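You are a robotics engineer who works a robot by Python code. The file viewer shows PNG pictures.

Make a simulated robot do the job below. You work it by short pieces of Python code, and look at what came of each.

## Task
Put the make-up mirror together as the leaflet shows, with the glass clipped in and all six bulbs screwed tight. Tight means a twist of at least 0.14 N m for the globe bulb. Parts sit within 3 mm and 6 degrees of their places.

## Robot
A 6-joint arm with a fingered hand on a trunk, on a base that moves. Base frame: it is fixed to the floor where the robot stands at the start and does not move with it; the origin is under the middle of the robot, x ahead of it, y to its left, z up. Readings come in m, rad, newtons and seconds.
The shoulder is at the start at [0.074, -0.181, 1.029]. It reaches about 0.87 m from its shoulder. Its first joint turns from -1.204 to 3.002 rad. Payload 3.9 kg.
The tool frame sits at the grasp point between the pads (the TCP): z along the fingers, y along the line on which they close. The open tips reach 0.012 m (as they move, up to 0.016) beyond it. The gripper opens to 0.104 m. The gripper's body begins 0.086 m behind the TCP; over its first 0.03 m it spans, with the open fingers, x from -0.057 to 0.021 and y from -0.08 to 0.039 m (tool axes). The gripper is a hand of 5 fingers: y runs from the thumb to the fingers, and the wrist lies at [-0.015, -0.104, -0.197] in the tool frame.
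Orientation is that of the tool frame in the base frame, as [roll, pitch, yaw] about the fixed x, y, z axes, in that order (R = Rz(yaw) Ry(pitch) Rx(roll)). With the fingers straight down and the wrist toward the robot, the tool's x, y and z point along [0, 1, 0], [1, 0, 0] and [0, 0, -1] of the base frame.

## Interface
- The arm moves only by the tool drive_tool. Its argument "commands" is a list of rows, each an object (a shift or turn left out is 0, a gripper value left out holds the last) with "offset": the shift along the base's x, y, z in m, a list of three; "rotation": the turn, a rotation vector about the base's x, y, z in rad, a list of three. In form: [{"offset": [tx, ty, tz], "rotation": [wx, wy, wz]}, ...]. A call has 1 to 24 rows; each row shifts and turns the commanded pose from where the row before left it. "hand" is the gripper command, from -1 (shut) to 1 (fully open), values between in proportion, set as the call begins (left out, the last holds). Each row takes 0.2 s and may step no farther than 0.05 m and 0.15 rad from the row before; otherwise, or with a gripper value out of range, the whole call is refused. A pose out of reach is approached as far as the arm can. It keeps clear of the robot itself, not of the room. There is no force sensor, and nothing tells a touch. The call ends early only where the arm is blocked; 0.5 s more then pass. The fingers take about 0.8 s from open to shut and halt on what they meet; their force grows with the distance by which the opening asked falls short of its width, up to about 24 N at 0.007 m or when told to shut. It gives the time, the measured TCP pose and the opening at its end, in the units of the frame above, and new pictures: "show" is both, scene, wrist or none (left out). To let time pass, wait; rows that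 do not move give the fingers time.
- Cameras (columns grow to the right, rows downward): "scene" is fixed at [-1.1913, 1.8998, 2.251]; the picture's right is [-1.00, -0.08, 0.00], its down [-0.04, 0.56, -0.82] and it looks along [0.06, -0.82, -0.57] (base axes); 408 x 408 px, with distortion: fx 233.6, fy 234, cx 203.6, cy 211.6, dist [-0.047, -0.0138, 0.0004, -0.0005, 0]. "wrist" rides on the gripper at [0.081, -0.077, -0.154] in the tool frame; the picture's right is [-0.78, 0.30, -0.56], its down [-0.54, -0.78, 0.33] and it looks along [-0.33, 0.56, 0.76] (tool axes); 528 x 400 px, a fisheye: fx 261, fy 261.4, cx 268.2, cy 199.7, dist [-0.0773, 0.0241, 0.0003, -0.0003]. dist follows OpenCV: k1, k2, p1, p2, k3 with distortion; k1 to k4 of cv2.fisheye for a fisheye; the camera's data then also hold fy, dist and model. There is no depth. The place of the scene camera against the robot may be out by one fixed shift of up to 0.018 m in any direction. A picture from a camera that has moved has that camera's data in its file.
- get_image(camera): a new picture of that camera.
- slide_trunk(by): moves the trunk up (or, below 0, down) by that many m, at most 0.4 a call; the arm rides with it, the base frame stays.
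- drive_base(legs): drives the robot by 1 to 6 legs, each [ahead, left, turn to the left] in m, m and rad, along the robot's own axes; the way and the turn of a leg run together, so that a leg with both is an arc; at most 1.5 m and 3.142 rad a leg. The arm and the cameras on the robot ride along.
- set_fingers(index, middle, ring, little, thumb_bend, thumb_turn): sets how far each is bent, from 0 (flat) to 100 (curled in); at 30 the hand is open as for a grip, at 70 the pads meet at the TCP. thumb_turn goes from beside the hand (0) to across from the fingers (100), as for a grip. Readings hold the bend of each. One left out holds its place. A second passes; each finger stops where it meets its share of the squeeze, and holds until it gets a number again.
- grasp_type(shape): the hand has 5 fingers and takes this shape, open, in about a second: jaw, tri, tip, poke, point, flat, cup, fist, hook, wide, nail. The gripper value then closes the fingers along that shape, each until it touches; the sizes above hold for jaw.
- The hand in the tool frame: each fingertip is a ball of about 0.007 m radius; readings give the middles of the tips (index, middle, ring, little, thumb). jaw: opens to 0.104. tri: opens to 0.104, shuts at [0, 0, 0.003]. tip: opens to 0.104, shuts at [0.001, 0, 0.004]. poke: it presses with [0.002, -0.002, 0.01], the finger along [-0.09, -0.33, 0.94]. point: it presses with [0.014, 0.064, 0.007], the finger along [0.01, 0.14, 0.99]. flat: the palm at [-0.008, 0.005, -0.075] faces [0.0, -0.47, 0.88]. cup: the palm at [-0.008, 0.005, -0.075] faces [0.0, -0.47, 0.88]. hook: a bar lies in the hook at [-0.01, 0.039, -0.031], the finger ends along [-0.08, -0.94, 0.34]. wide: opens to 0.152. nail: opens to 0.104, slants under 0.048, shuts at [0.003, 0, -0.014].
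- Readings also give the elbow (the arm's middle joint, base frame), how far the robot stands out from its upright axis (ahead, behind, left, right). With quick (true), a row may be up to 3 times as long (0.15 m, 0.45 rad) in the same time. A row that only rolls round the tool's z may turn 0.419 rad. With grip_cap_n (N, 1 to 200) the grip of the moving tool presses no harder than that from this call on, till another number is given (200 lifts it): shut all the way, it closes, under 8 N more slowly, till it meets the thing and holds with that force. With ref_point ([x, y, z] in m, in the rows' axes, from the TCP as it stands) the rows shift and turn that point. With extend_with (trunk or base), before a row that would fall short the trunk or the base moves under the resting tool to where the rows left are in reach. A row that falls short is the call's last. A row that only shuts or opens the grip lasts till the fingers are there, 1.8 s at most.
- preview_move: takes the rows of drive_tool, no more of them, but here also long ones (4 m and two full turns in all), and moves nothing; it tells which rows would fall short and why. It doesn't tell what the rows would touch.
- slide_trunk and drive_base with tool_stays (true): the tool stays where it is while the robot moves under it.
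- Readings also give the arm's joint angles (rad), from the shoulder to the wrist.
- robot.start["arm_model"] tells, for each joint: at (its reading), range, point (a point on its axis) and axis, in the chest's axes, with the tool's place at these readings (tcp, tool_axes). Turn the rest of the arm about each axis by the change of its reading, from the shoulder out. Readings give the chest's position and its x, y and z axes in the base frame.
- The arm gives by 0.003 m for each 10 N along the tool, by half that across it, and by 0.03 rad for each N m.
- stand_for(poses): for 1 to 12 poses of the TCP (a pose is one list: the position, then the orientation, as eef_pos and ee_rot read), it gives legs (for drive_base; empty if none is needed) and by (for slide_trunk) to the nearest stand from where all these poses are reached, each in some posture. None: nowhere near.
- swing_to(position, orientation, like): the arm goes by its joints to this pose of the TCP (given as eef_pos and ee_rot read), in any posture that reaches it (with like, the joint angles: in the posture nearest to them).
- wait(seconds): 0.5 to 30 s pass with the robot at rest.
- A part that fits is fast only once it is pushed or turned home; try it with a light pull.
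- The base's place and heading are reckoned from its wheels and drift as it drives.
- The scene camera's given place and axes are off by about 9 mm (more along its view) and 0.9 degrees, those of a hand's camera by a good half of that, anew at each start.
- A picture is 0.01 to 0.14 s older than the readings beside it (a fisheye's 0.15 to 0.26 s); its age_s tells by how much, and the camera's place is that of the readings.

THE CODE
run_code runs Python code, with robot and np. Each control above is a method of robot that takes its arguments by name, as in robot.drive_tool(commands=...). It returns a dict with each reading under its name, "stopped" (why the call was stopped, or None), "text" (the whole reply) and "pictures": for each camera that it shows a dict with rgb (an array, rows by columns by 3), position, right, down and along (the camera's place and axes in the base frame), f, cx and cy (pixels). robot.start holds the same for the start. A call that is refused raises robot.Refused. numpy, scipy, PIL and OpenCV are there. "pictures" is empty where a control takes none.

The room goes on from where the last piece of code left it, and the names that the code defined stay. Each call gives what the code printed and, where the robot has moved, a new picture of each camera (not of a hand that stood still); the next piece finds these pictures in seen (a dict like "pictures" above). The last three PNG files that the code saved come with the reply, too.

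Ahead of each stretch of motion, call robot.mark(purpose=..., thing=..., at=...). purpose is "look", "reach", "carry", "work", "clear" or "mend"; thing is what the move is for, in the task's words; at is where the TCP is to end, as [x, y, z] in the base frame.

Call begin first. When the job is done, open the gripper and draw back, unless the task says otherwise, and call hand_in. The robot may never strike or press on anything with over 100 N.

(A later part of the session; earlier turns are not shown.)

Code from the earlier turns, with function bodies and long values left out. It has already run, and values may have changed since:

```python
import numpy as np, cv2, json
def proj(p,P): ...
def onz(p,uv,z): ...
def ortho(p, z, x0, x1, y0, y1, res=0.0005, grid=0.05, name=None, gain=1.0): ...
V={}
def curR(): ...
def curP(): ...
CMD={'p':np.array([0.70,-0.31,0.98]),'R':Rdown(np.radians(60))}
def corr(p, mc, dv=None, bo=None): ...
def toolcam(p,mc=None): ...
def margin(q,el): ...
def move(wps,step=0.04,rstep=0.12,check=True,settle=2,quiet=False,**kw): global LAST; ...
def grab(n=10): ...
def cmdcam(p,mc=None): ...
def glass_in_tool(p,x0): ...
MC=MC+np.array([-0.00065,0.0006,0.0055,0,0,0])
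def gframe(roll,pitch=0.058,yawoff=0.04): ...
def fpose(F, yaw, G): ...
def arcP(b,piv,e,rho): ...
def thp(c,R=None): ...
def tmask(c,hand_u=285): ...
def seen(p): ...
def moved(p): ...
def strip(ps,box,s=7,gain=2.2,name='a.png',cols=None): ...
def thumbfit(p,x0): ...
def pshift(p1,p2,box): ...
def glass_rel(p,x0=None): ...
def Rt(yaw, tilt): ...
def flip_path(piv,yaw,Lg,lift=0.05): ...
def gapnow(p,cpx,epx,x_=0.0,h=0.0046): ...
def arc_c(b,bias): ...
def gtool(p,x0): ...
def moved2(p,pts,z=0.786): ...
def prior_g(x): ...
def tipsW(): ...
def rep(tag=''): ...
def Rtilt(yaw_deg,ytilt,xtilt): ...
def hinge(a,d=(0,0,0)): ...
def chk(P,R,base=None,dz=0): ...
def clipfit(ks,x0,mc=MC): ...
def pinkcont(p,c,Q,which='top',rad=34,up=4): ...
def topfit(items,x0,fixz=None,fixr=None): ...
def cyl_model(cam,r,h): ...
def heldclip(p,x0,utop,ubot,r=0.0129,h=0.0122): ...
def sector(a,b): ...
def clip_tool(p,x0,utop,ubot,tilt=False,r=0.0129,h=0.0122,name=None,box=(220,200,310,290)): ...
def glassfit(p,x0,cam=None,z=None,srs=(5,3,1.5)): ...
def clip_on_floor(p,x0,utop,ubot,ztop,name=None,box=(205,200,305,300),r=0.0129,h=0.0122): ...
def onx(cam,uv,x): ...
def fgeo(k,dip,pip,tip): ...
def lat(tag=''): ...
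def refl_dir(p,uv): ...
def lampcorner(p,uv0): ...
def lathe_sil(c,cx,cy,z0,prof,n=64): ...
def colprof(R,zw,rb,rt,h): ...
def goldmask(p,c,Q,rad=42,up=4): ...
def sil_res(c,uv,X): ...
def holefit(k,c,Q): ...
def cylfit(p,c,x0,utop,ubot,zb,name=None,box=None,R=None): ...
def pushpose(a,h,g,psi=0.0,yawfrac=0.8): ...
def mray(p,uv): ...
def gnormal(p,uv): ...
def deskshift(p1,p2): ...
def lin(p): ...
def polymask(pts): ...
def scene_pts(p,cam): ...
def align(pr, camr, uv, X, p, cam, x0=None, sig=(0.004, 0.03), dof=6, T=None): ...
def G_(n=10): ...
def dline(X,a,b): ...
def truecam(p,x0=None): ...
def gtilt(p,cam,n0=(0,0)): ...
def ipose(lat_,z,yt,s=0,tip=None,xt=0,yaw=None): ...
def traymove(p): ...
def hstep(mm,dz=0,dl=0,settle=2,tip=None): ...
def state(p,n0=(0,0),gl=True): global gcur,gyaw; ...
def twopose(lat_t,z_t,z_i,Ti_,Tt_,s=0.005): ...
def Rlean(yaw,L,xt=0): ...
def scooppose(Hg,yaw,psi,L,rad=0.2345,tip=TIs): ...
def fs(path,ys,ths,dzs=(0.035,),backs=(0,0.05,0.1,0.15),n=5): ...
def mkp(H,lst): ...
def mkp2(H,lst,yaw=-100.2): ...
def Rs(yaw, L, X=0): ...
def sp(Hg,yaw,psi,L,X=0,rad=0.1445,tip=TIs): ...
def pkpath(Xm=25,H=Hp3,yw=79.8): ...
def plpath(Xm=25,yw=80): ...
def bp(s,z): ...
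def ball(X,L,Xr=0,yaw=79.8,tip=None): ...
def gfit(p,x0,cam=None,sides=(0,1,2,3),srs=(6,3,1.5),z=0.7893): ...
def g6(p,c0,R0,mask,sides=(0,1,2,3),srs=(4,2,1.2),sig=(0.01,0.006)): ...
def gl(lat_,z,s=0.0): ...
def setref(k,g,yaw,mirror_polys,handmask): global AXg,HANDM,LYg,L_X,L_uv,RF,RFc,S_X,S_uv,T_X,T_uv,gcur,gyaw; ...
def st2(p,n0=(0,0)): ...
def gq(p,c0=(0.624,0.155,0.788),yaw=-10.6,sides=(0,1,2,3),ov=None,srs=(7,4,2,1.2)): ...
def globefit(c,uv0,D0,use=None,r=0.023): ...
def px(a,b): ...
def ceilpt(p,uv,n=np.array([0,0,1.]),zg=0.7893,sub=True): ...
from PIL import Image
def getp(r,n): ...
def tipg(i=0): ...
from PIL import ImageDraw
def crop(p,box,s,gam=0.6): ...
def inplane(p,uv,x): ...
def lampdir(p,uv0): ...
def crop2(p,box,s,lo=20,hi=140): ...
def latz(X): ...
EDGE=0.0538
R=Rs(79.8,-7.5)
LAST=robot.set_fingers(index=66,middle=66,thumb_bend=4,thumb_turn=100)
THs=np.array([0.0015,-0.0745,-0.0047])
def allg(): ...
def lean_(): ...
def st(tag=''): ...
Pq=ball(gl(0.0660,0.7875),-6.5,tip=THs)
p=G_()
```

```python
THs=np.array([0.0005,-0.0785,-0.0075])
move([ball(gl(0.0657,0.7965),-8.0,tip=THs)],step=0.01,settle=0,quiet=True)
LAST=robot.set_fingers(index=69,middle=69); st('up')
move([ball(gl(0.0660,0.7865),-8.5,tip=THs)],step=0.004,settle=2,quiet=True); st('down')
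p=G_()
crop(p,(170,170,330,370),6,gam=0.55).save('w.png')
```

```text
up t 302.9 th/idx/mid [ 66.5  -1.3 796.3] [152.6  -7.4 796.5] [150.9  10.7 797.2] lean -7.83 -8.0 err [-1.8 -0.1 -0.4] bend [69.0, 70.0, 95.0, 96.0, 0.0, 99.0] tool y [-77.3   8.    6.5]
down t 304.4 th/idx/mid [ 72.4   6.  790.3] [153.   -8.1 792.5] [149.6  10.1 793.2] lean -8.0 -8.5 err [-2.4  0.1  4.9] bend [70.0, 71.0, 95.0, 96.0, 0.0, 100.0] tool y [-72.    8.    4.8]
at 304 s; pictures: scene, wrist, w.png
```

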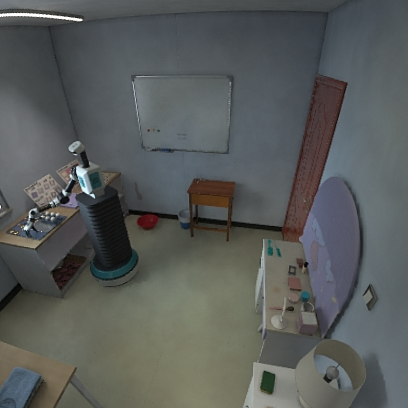

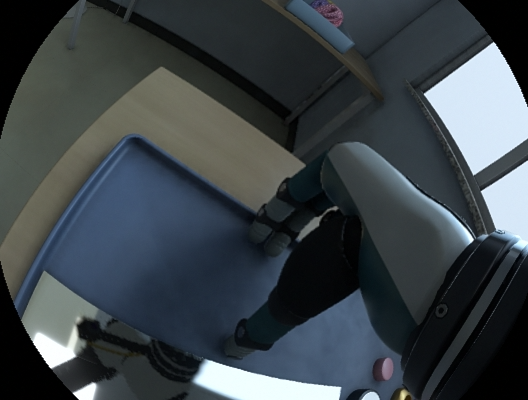

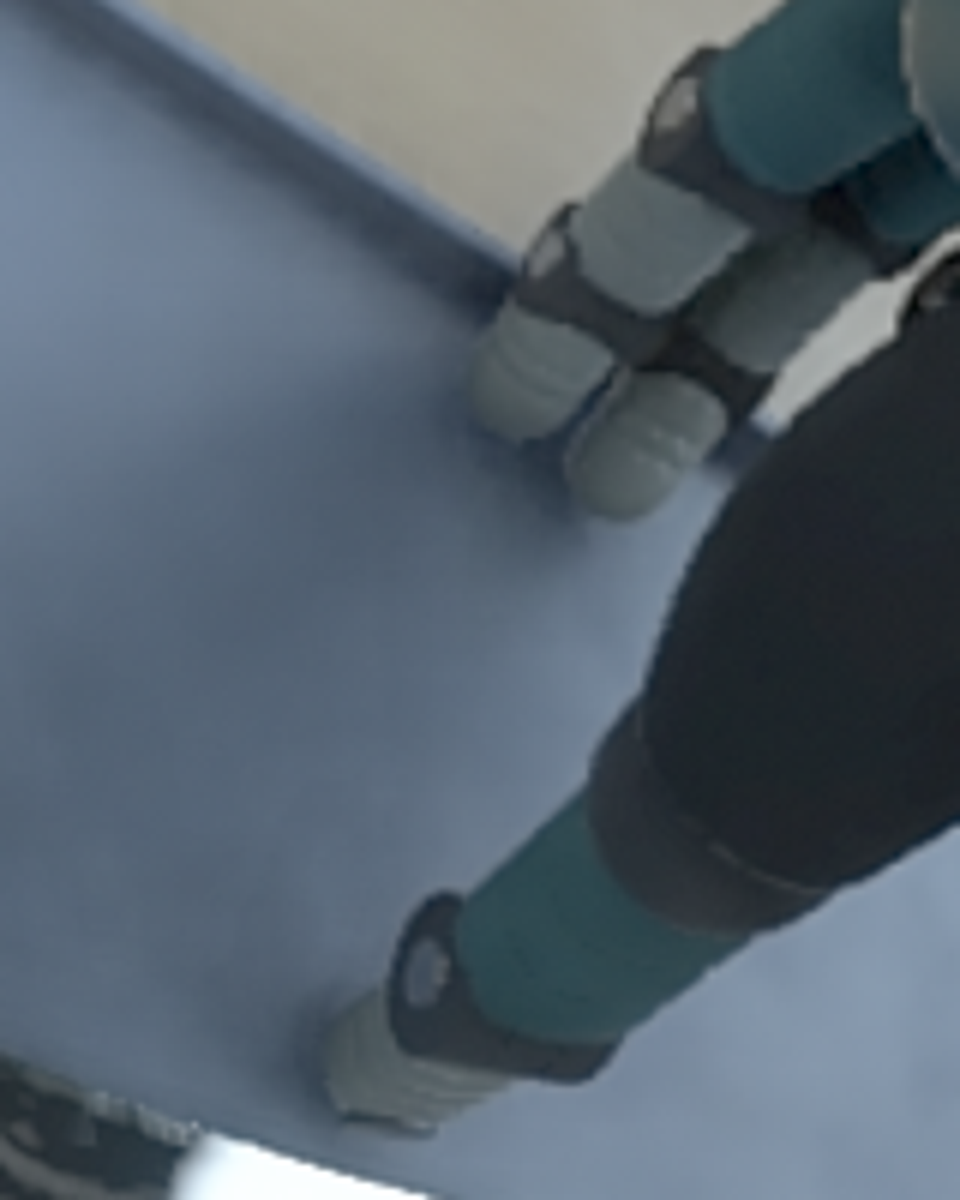

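```python
print(LAST['text'])
for k in (167,168,169): print(k,V[k]['bend'],np.round(np.array(V[k]['tips'])[[4,0,1]]*1000,1).tolist())
```

```text
time: 304.4
eef_pos: [0.6497, 0.3003, 0.7956]
ee_rot: [3.002, 0.001, 2.957]
finger_gap: 0.067
shape: fingers
bend: [70.0, 71.0, 95.0, 96.0, 0.0, 100.0]
fingertips: [[0.0062, 0.008, 0.0042], [-0.012, 0.0048, 0.0031], [-0.0254, -0.0069, -0.0559], [-0.0371, -0.0081, -0.0616], [-0.0084, -0.072, -0.0048]]
joint angles: [0.543, 0.274, 0.0, 0.946, 0.771, -0.887, -0.812]
elbow: [0.388, -0.0001, 1.0584]
joints allow a turn about the tool's z of: [1.92, -0.349]
trunk travel left (down, up): [-0.419, 0.038]
robot x, y, heading: [0.0485, -0.0031, 0.951]
stands out: [0.644, 0.32, 0.291, 0.433]
chest position: [0.0358, -0.0296, 1.3155]
chest axes: [[0.5834, 0.8122, -0.005], [-0.8122, 0.5834, 0.0022], [0.0047, 0.0027, 1.0]]
167 [66.0, 66.0, 95.0, 96.0, 11.0, 96.0] [[1.9, -74.2, -4.5], [6.1, 12.1, 3.6], [-11.5, 12.0, 4.1]]
168 [65.0, 66.0, 95.0, 96.0, 0.0, 98.0] [[-1.1, -78.7, -7.9], [7.3, 12.4, 5.4], [-11.5, 12.0, 4.1]]
169 [70.0, 71.0, 95.0, 96.0, 0.0, 100.0] [[-8.4, -72.0, -4.8], [6.2, 8.0, 4.2], [-12.0, 4.8, 3.1]]
at 304 s; pictures: none, as the robot has not moved
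```

```python
robot.mark(purpose='work',thing='glass',at=[float(v) for v in ball(gl(0.0625,0.789),-8.5,tip=THs)[0]])
move([ball(gl(0.0625,0.7895),-8.5,tip=THs)],step=0.004,settle=0,quiet=True); st('eased')
LAST=robot.set_fingers(index=61,middle=61,thumb_bend=0,thumb_turn=96); st('spread'); print(LAST['fingertips'])
p=G_()
crop(p,(170,170,330,370),6,gam=0.55).save('w.png')
```

```text
eased t 305.4 th/idx/mid [ 60.5  -4.7 793.1] [150.1  -9.9 791.8] [147.3   8.  791.2] lean -8.34 -8.5 err [-4.1  1.1  1.1] bend [70.0, 70.0, 95.0, 96.0, 0.0, 100.0] tool y [-80.5   8.    5.2]
spread t 306.7 th/idx/mid [ 56.5  -7.  794.9] [162.3  -7.5 796.4] [160.8  11.2 794.7] lean -8.46 -8.5 err [-1.6 -2.2  4. ] bend [57.0, 57.0, 95.0, 96.0, 0.0, 96.0] tool y [-81.8  23.1  21.4]
[[0.0069, 0.0231, 0.0047], [-0.0118, 0.0214, 0.0062], [-0.0254, -0.0069, -0.0559], [-0.0371, -0.0081, -0.0616], [0.006, -0.0818, -0.0093]]
at 307 s; pictures: scene, wrist, w.png
```

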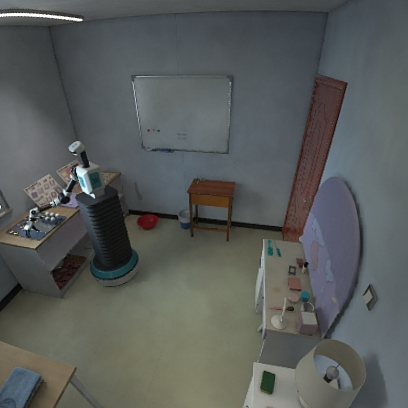

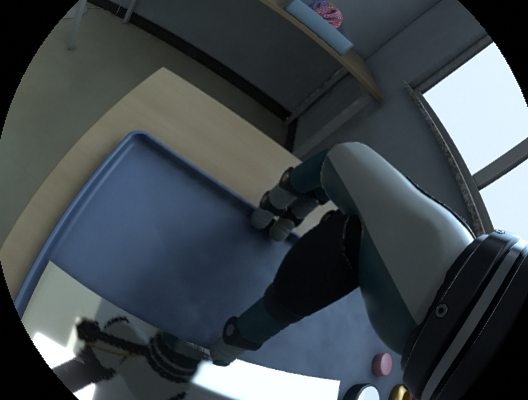

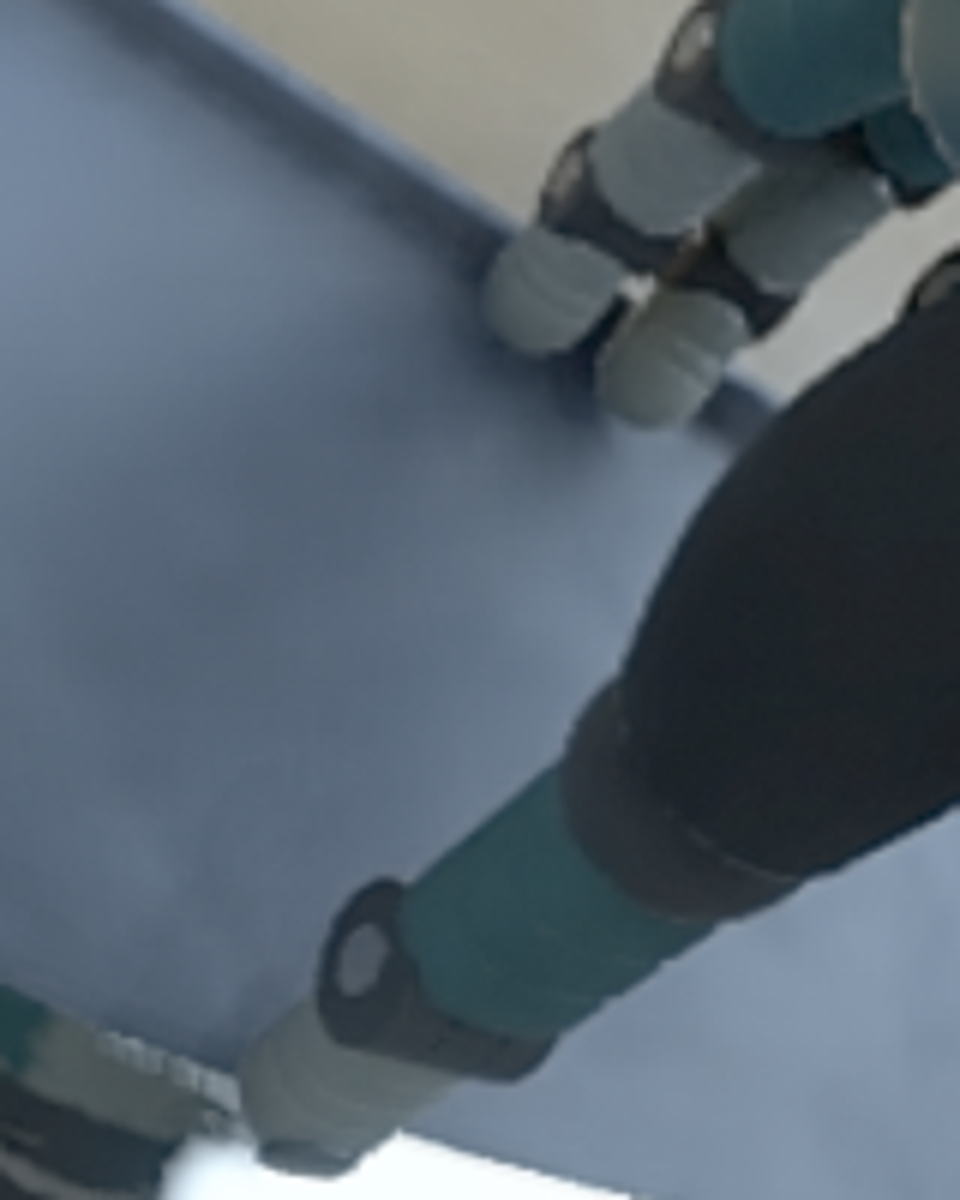

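```python
Pq=gl(0.1085,0.808); R=Rs(79.8,0.0)
robot.mark(purpose='mend',thing='glass',at=[float(v) for v in Pq])
move([(CMD['p']+np.array([0,0,0.012]),CMD['R'])],step=0.012,settle=0,quiet=True)
move([(Pq,R)],step=0.012,rstep=0.06,settle=3,quiet=True,hand=0.42); st(); print(LAST['fingertips'],LAST['finger_gap'],LAST['shape'])
p=G_()
o=ortho(corr(p,MC),0.7865,0.48,0.80,0.17,0.39,res=0.00033,grid=0.02,name='o.png')
```

```text
t 308.9 th/idx/mid [ 63.3  -3.3 804.8] [152.1 -10.5 805.2] [152.9   7.5 804.9] lean -0.15 -0.0 err [-2.   0.3  0.6] bend [41.0, 42.0, 95.0, 96.0, 44.0, 99.0] tool y [-45.2  43.6  44.5]
[[0.0085, 0.0436, 0.0035], [-0.0095, 0.0445, 0.0039], [-0.0254, -0.0069, -0.0559], [-0.0371, -0.0081, -0.0616], [0.0012, -0.0452, 0.0037]] 0.0713 tri
at 309 s; pictures: scene, wrist, o.png
```

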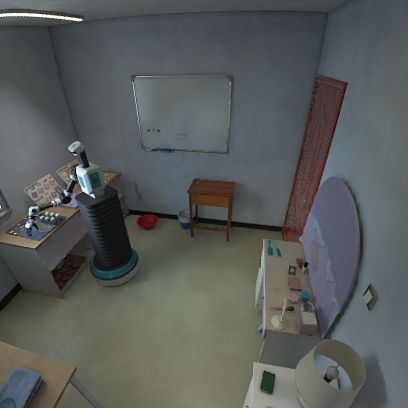

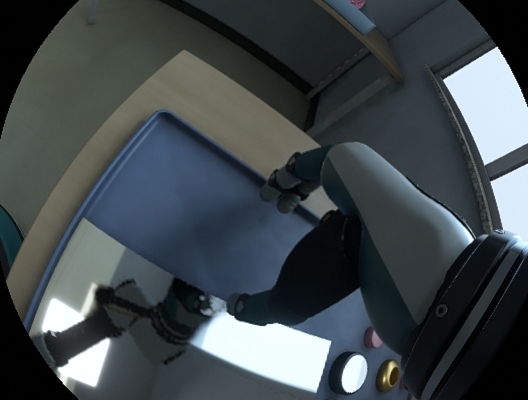

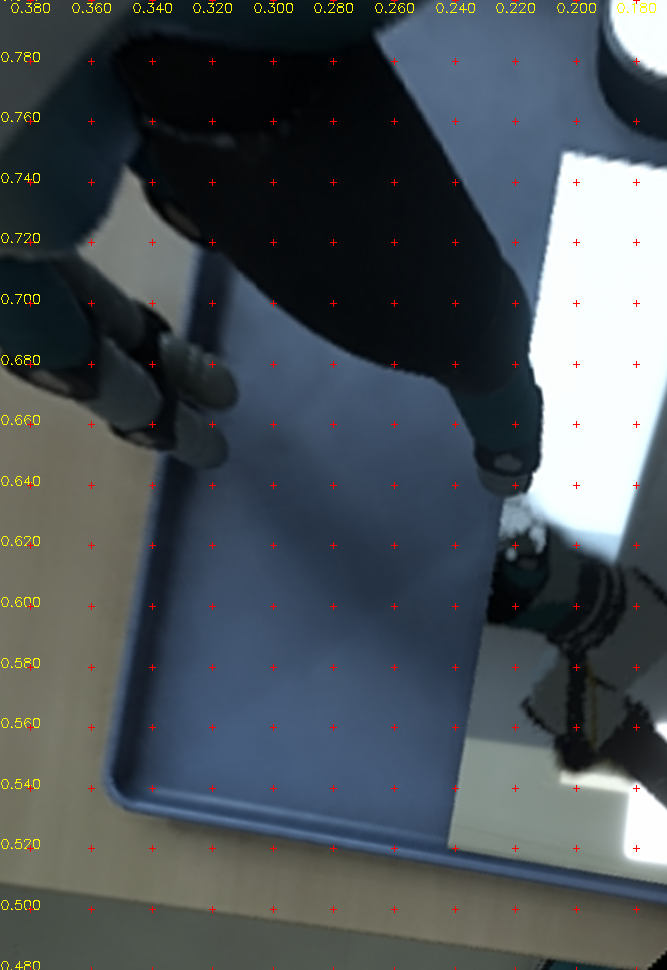

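```python
YG=80.6
def hp(lat,z,L,s=0.0,tip=(0,0,0)):
    R=Rs(YG,L); return (gl(lat,z,s)-R@np.array(tip),R)
robot.mark(purpose='reach',thing='glass',at=[float(v) for v in hp(0.119,0.792,0)[0]])
move([hp(0.1195,0.803,0,0.003)+(0.012,),hp(0.1195,0.7920,0,0.003)+(0.004,)],settle=1,quiet=True,hand=0.35); st('down')
robot.mark(purpose='work',thing='glass',at=[float(v) for v in hp(0.119,0.792,0)[0]])
move([hp(0.1190,0.7915,0,0.003)],settle=3,quiet=True,hand=0.50); st('spread')
p=G_()
crop(p,(190,150,330,340),6,gam=0.55).save('w.png')
```

```text
down t 310.6 th/idx/mid [ 76.8   3.2 792.3] [161.8  -5.5 792.2] [159.   11.7 792.1] lean -0.44 -0.0 err [-0.5 -0.1  3.5] bend [43.0, 45.0, 95.0, 96.0, 45.0, 99.0] tool y [-42.6  42.5  39.6]
spread t 311.8 th/idx/mid [ 70.5   2.5 792.1] [163.   -5.8 791.8] [161.2  10.7 792. ] lean -0.44 -0.0 err [-0.7 -1.8  3.7] bend [40.0, 41.0, 95.0, 96.0, 41.0, 99.0] tool y [-46.6  45.9  44. ]
at 312 s; pictures: scene, wrist, w.png
```

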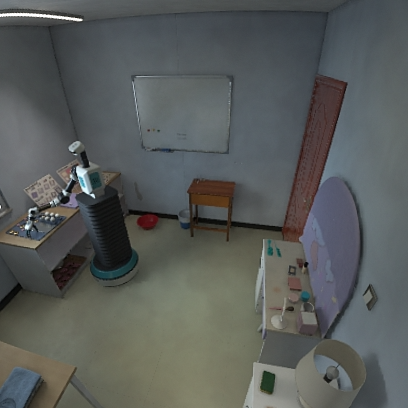

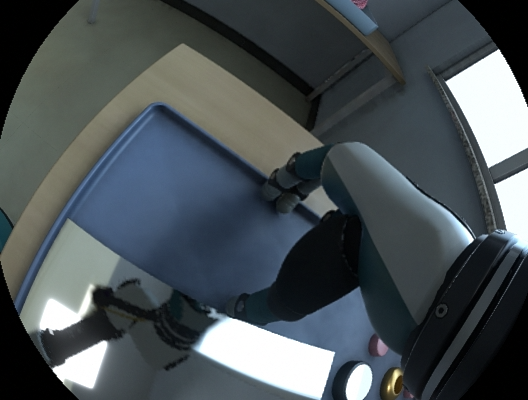

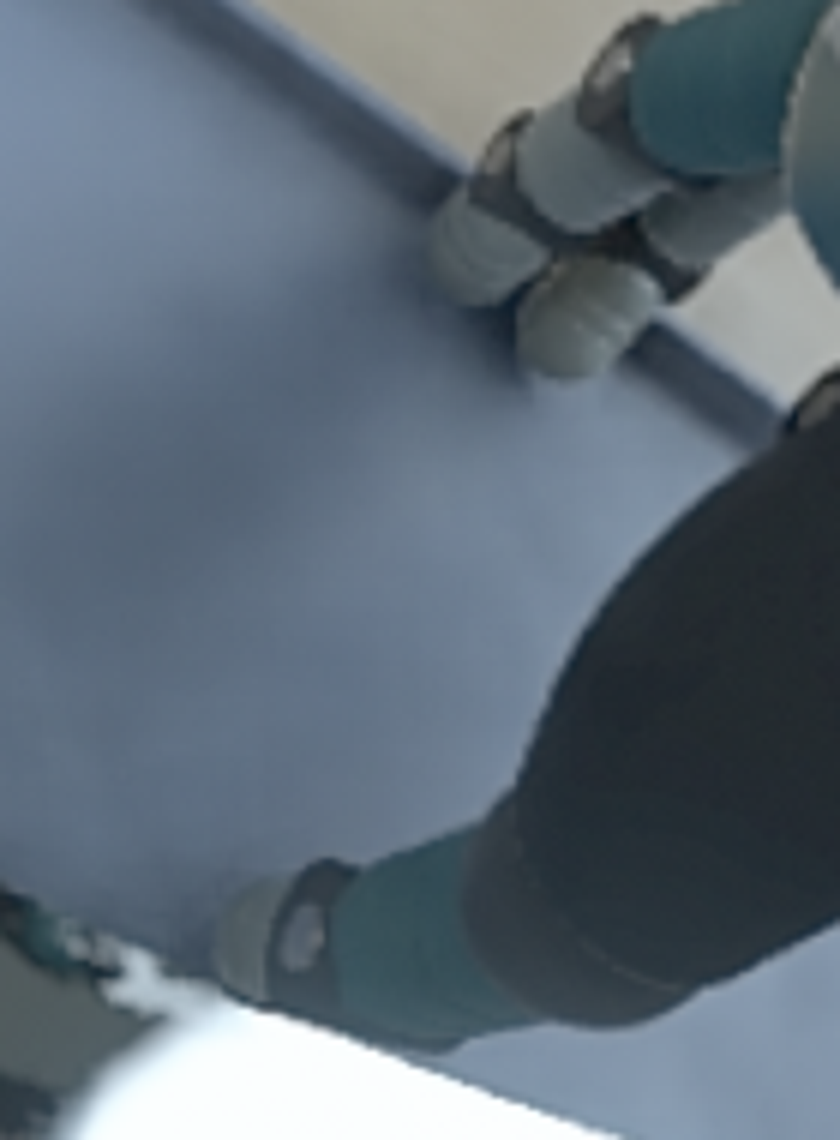

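```python
move([hp(0.1180,0.7825,0.5,0.003)],step=0.004,settle=2,quiet=True,hand=0.61); st('press')
p=G_()
print(ceilpt(V[p['k']-1],(66,285)),ceilpt(p,(66,285)))
crop(p,(190,150,330,340),6,gam=0.55).save('w.png')
```

```text
press t 313.3 th/idx/mid [ 70.4   3.3 791.9] [163.9  -5.9 791.2] [163.   12.  791.3] lean -0.55 0.5 err [ 0.3 -1.1 12.6] bend [39.0, 40.0, 95.0, 96.0, 36.0, 99.0] tool y [-46.6  47.   45.9]
(array([0.187 , 0.1188, 2.65  ]), array([ 66., 285.], dtype=float32)) (array([0.1967, 0.1216, 2.65  ]), array([ 66., 285.], dtype=float32))
at 313 s; pictures: scene, wrist, w.png
```

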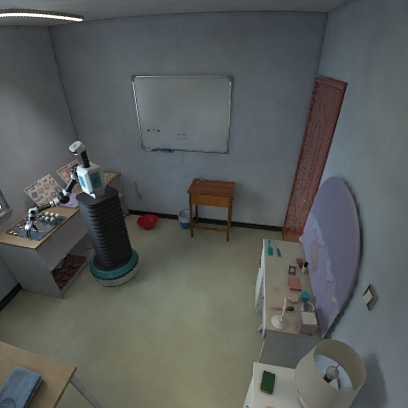

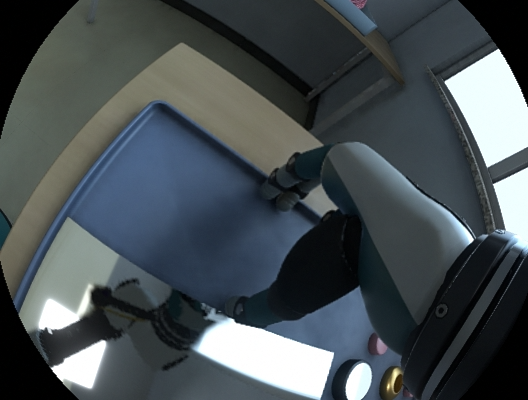

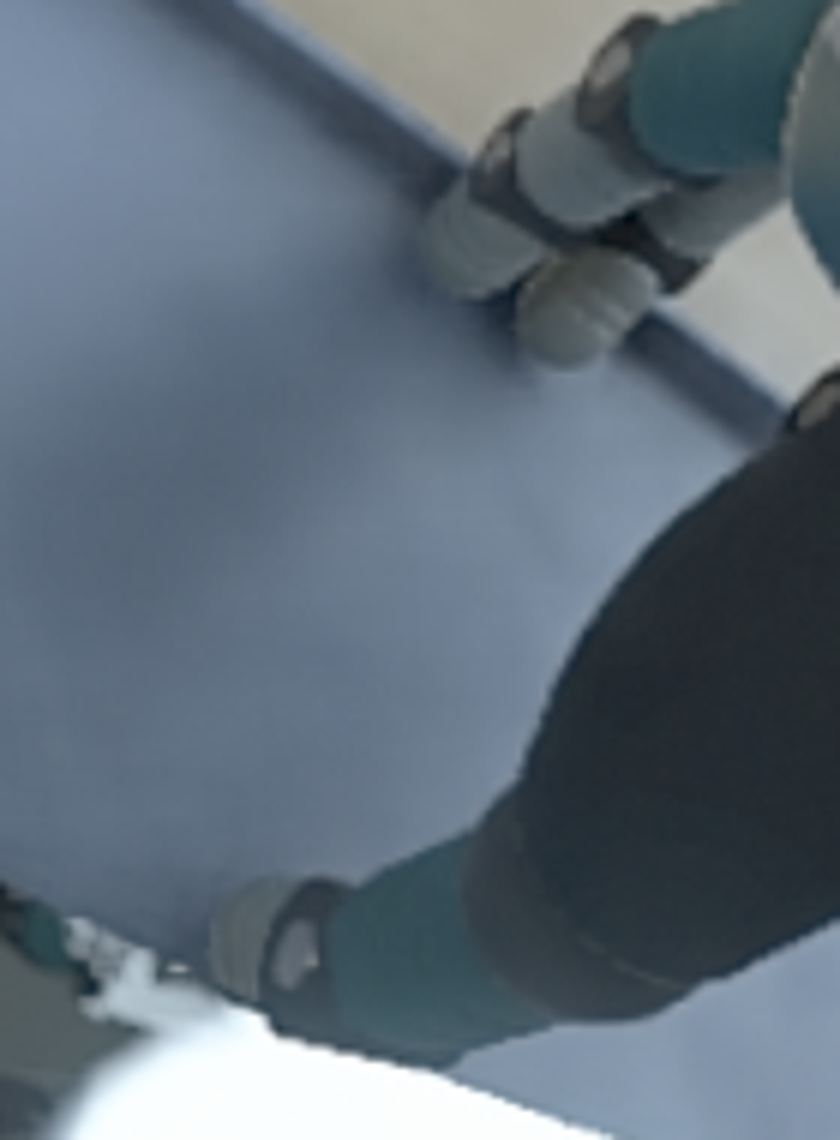

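```python
FT=(0,0.0465,0.004)
move([hp(0.1645,0.7815,5,0.003,FT),hp(0.1650,0.7835,10,0.003,FT)],step=0.004,rstep=0.03,settle=2,quiet=True); st('tip up')
p=G_()
crop(p,(20,120,380,400),4,gam=0.7).save('w.png')
```

```text
tip up t 315.6 th/idx/mid [ 71.5   3.  808.2] [169.6  -6.9 791.8] [161.9  10.  793.8] lean 8.63 10.0 err [-1.3  2.2  8. ] bend [38.0, 43.0, 95.0, 96.0, 36.0, 98.0] tool y [-50.5  49.   41. ]
at 316 s; pictures: scene, wrist, w.png
```

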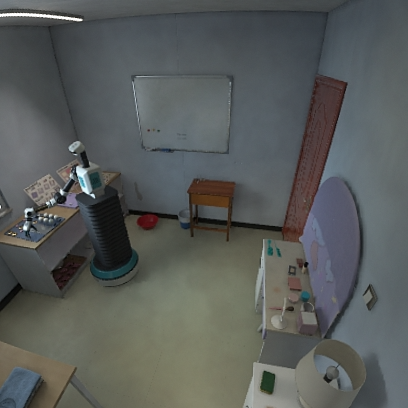

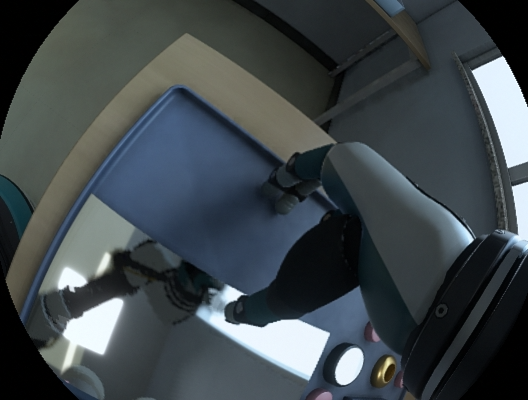

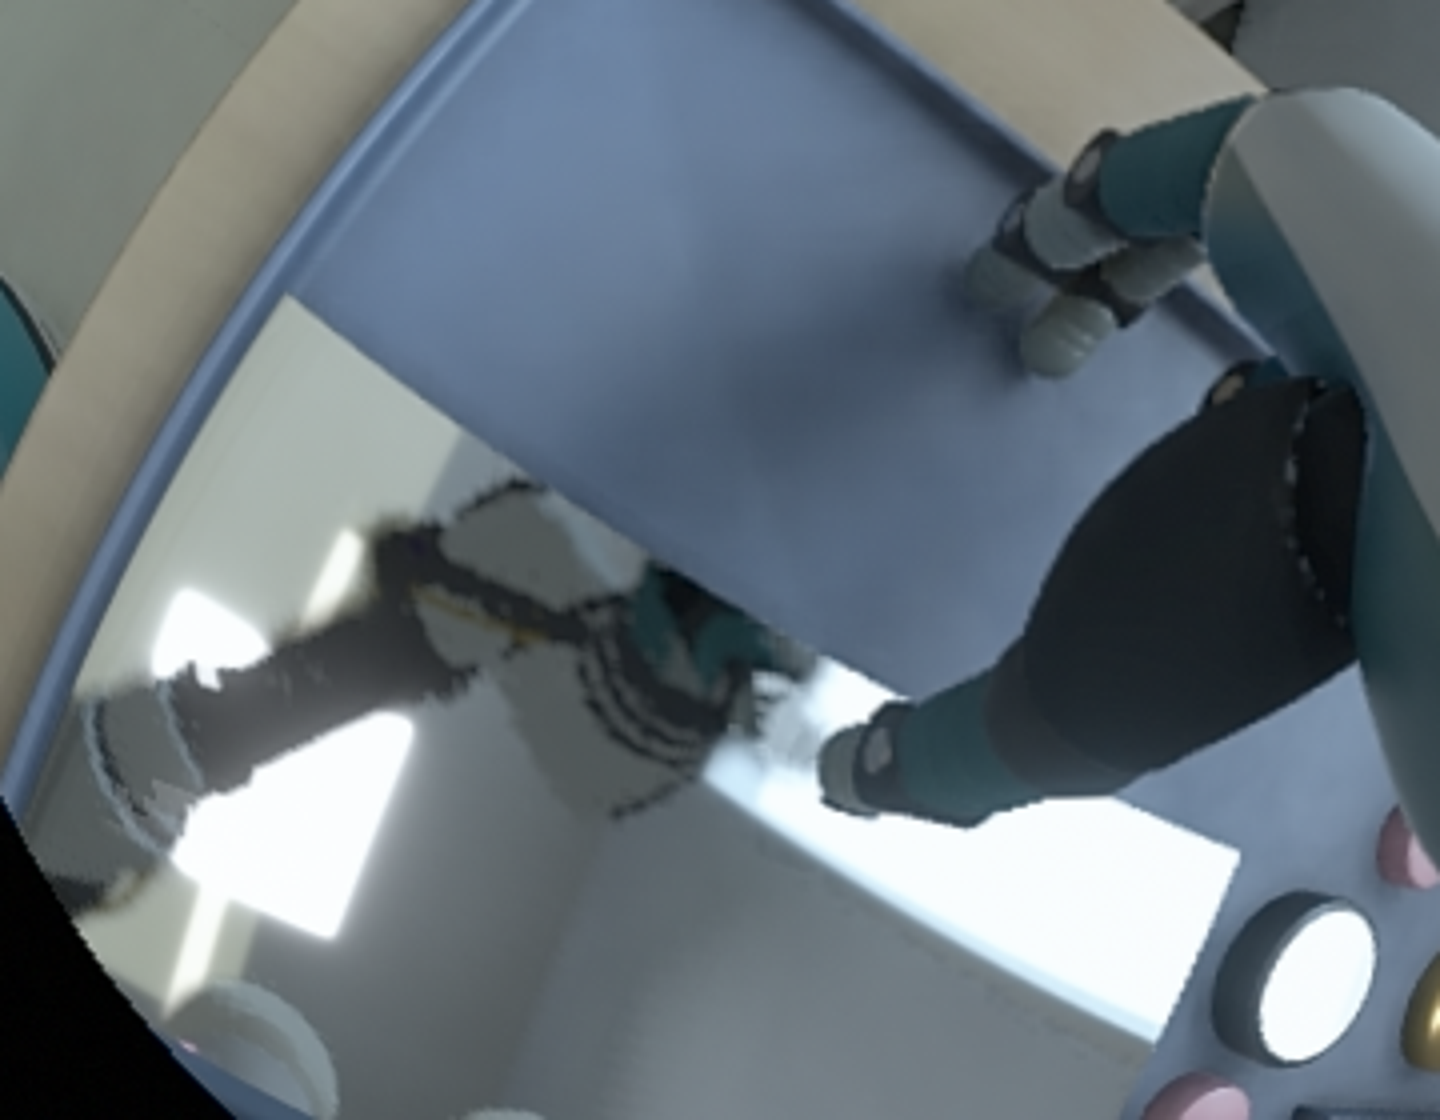

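```python
ks=[143,138,1,171]
im=Image.new('RGB',(2*800,2*800))
for i,k in enumerate(ks):
    c=toolcam(V[k]); tp=np.array(V[k]['tips'])[0]
    uv=np.array(proj(c,tp)).reshape(-1)[:2]
    box=(int(uv[0])-20,int(uv[1])-55,int(uv[0])+60,int(uv[1])+25)
    t=crop(V[k],box,10,gam=0.55); d=ImageDraw.Draw(t)
    f_=lambda X: ((np.array(proj(c,X)).reshape(-1)[:2]+0.5-np.array(box[:2]))*10)
    u,v=f_(tp); d.ellipse([u-3,v-3,u+3,v+3],outline=(255,0,0)); d.text((5,5),str(k)+str(box))
    for s_ in range(-60,31,10):
        for ll,col in [(0.018,(255,255,0)),(0.042,(0,255,255))]:
            X=tp+np.array([0.0085+ll*0.08,np.sin(np.radians(s_))*ll,-np.cos(np.radians(s_))*ll])
            a_,b_=f_(X); d.ellipse([a_-2,b_-2,a_+2,b_+2],fill=col); d.text((a_+3,b_-3),str(s_),fill=col)
    im.paste(t,(800*(i%2),800*(i//2))); print(k,np.round(tp*1000,1))
im.save('w.png')
```

```text
143 [ 7.1 73.3 -3.2]
138 [ 0.7 70.  -2.7]
1 [ 6.4 58.1  2.8]
171 [ 8.5 43.6  3.5]
at 316 s; pictures: w.png
```

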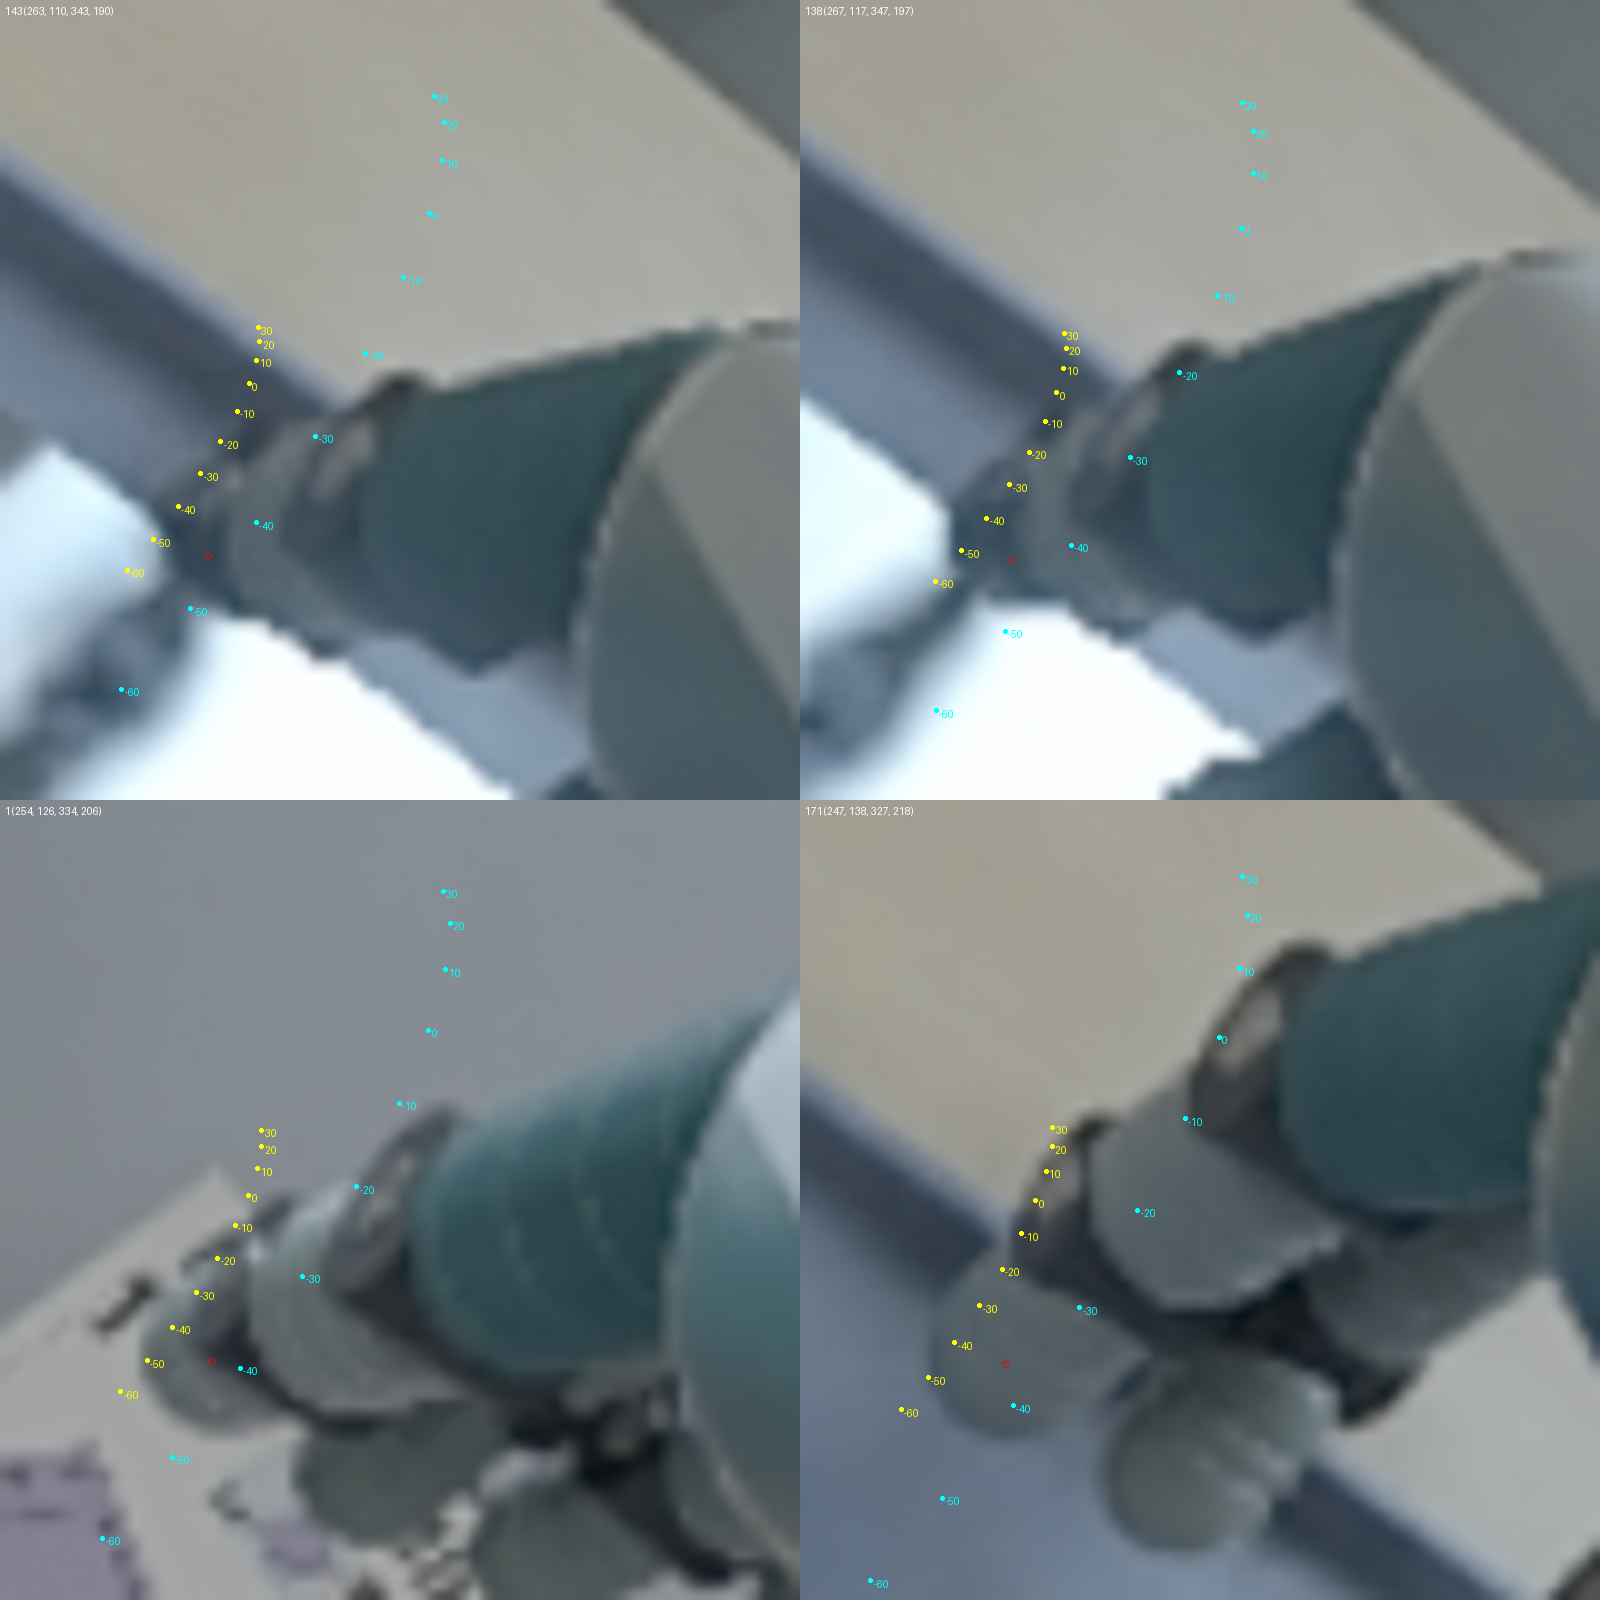

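```python
p=V[max(V)]
o=ortho(corr(p,MC),0.7865,0.48,0.80,0.05,0.39,res=0.0004,grid=0.02,name='o.png')
TIw=np.array([0.007,0.076,-0.0055])
for nm,X_,yw_,L_,Xr in [('start',gl(0.082,0.786,0.05),-15,2,-5),('mid',gl(0.076,0.815,0.05),-15,-10,-20),('up',gl(0.066,0.845,0.05),-20,-22,-35),('up2',gl(0.045,0.87,0.05),-20,-5,-40),('y1',gl(0.03,0.88,0.05),10,15,-35),('y2',gl(0.03,0.88,0.05),45,30,-25),('y3',gl(0.03,0.88,0.05),80,35,-20)]:
    R=Rs(yw_,L_,Xr); P=X_-R@TIw
    print(nm,np.round(P,3),chk(P,R), np.round(R[:,0],2),np.round(R[:,2],2))
```

```text
start [0.614 0.242 0.784] (np.float64(0.21), array([ 0.51, -0.02,  0.  ,  0.85, -0.64, -1.27,  1.35])) [ 0.25  0.96 -0.09] [-0.06 -0.08 -1.  ]
mid [0.615 0.235 0.799] (np.float64(-0.02), array([ 0.67, -0.07,  0.  ,  0.48, -0.97, -1.36,  1.5 ])) [ 0.3   0.89 -0.34] [ 0.07 -0.37 -0.93]
up [0.618 0.23  0.816] (-1, None) [ 0.48  0.7  -0.53] [ 0.09 -0.64 -0.76]
up2 [0.609 0.211 0.864] (-1, None) [ 0.31  0.7  -0.64] [-0.16 -0.63 -0.76]
y1 [0.61  0.157 0.899] (np.float64(0.26), array([ 0.48,  0.04,  0.  ,  1.25, -0.63, -1.71,  0.38])) [-0.29  0.78 -0.55] [-0.11 -0.6  -0.79]
y2 [0.639 0.125 0.916] (np.float64(0.25), array([ 0.44,  0.24,  0.  ,  1.45, -0.14, -1.76, -0.21])) [-0.79  0.49 -0.37] [-0.02 -0.62 -0.78]
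y3 [0.678 0.114 0.921] (np.float64(0.29), array([ 0.45,  0.36,  0.  ,  1.45,  0.13, -1.71, -0.75])) [-0.96 -0.03 -0.28] [ 0.24 -0.59 -0.77]
at 316 s; pictures: o.png
```

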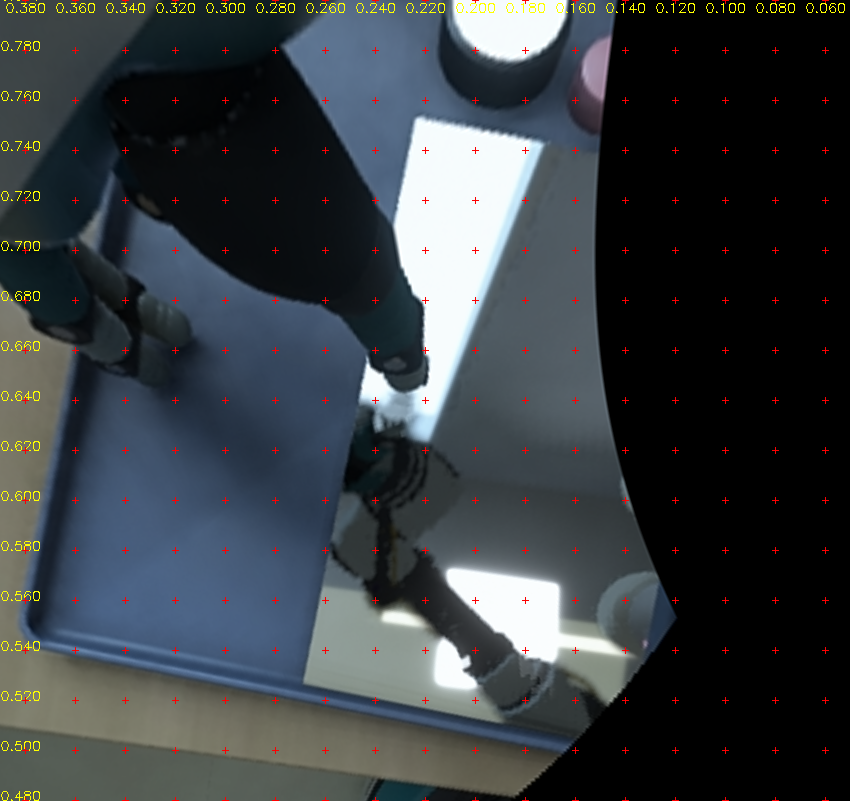

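```python
def corner(p,uv):
    g=cv2.cvtColor(np.clip(p['rgb'],0,255).astype(np.uint8),cv2.COLOR_RGB2GRAY)
    c=cv2.cornerSubPix(g,np.array([[uv]],np.float32),(3,3),(-1,-1),(3,40,0.001))
    return c.reshape(2)
for k,dk,gk in [(171,(184,51),(87,217)),(172,(183,44),(73,220)),(173,(182,43),(71,219)),(174,(186,34),(91,194))]:
    c=corr(V[k],MC); a=corner(V[k],dk); b=corner(V[k],gk)
    print(k,a,np.round(np.array(onz(c,a,0.78)).reshape(-1),4),b,latz(onz(c,b,0.7875)))
print(max(V))
im=Image.new('RGB',(1584,600))
im.paste(crop(V[173],(0,0,396,300),2,gam=0.8),(0,0)); im.paste(crop(V[174],(0,0,396,300),2,gam=0.8),(792,0)); im.save('w.png')
```

```text
171 [183.6818  49.1726] [0.5153 0.4566 0.78  ] [ 87. 217.] [  66.2 -115.7]
172 [182.4891  42.6763] [0.5153 0.4534 0.78  ] [ 73. 220.] [  62.8 -114.7]
173 [181.2649  41.8624] [0.516  0.4519 0.78  ] [ 71. 219.] [  61.8 -114. ]
174 [186.0745  32.4258] [0.5162 0.4548 0.78  ] [ 91.1308 193.028 ] [  91.6 -117. ]
174
at 316 s; pictures: w.png
```

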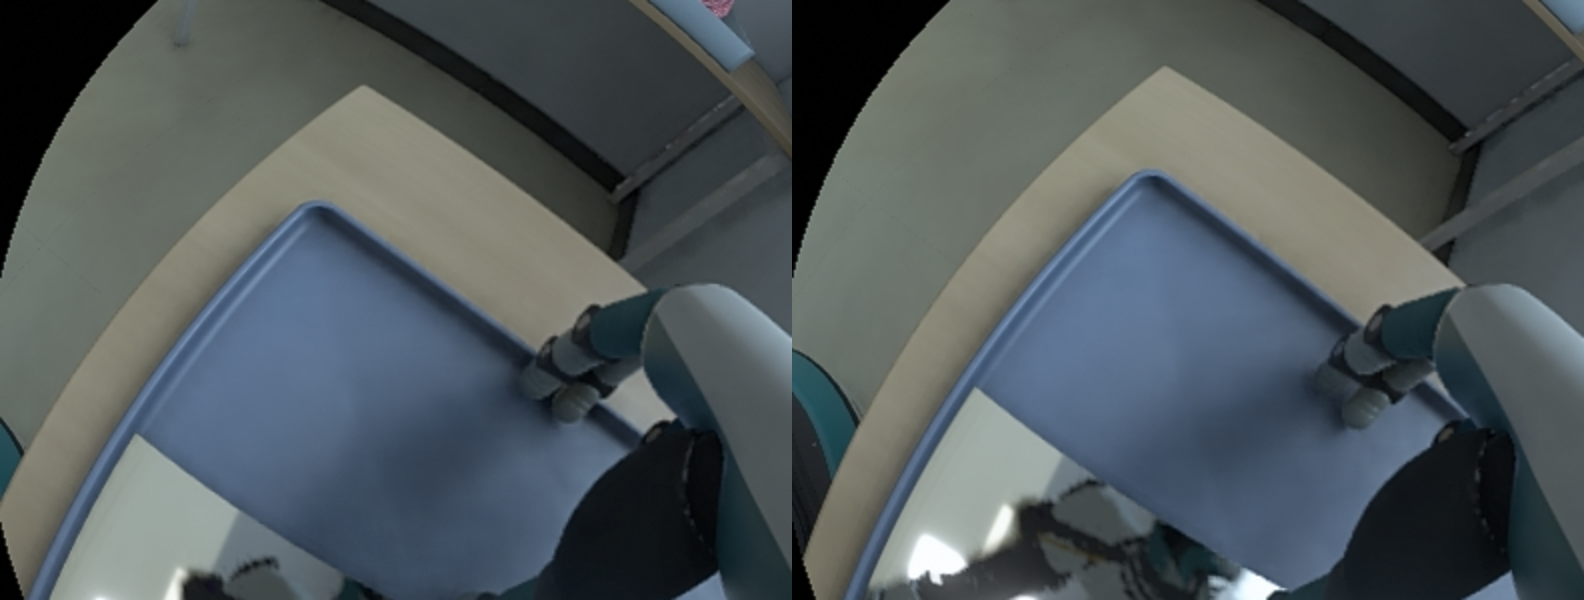

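```python
def arcpt(h,psi,s,rad=0.1445,z0=0.786):
    return gl(h+rad*np.cos(np.radians(psi)),z0+rad*np.sin(np.radians(psi)),s)
def b1path(h=-0.072,s=0.05):
    out=[]
    for psi,yw_,L_,Xr,tp in [(0,-17,2,-3,TIw),(12,-19,-9.5,-18,TIw),(24,-22,-20,-35,TIw),(40,-22,-5,-38,TIw),(50,10,15,-35,np.array([0.004,0.05,0.003])),(52,45,28,-25,np.array([0.002,0.035,0.004])),(55,80,35,-20,np.array([0.002,0.035,0.004]))]:
        R=Rs(yw_,L_,Xr); out.append((arcpt(h,psi,s)-R@tp,R))
    R=Rs(-17,2,-3); out.append((arcpt(h+0.03,0,s)-R@TIw,R))
    return out
path=b1path()
res=[]
for y_ in [0.0,0.05,0.1,0.15,0.2,0.25,0.3]:
    for th_ in [0.0,0.2,0.4,0.6,0.8,0.95,1.1]:
        for x_ in [0.05,0.1,0.12+0.12*y_]:
            for dz_ in [-0.05,0,0.03]:
                m=[]
                for P_,R_ in path:
                    m.append(chk(P_,R_,(x_,y_,th_),dz_)[0])
                    if m[-1]<0.15: break
                res.append((min(m),x_,y_,th_,dz_))
res.sort(reverse=True)
for r_ in res[:15]: print(np.round(r_,3))
print([np.round(r_,3) for r_ in res if abs(r_[3]-0.95)<0.01][:4])
```

```text
[0.24 0.05 0.3  0.8  0.03]
[0.21 0.05 0.2  0.95 0.03]
[0.2  0.05 0.25 0.8  0.03]
[0.2  0.05 0.25 0.8  0.  ]
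[0.19 0.05 0.15 0.95 0.03]
[0.16 0.05 0.2  0.8  0.03]
[0.16 0.05 0.2  0.8  0.  ]
[0.16 0.05 0.15 0.95 0.  ]
[0.14  0.156 0.3   1.1   0.03 ]
[ 0.14   0.156  0.3    0.95  -0.05 ]
[0.14  0.156 0.3   0.8   0.03 ]
[0.14 0.15 0.25 1.1  0.03]
[0.14 0.15 0.25 1.1  0.  ]
[ 0.14   0.144  0.2    0.95  -0.05 ]
[0.14  0.126 0.05  1.1   0.03 ]
[array([0.21, 0.05, 0.2 , 0.95, 0.03]), array([0.19, 0.05, 0.15, 0.95, 0.03]), array([0.16, 0.05, 0.15, 0.95, 0.  ]), array([ 0.14 ,  0.156,  0.3  ,  0.95 , -0.05 ])]
at 316 s; pictures: none, as the robot has not moved
```

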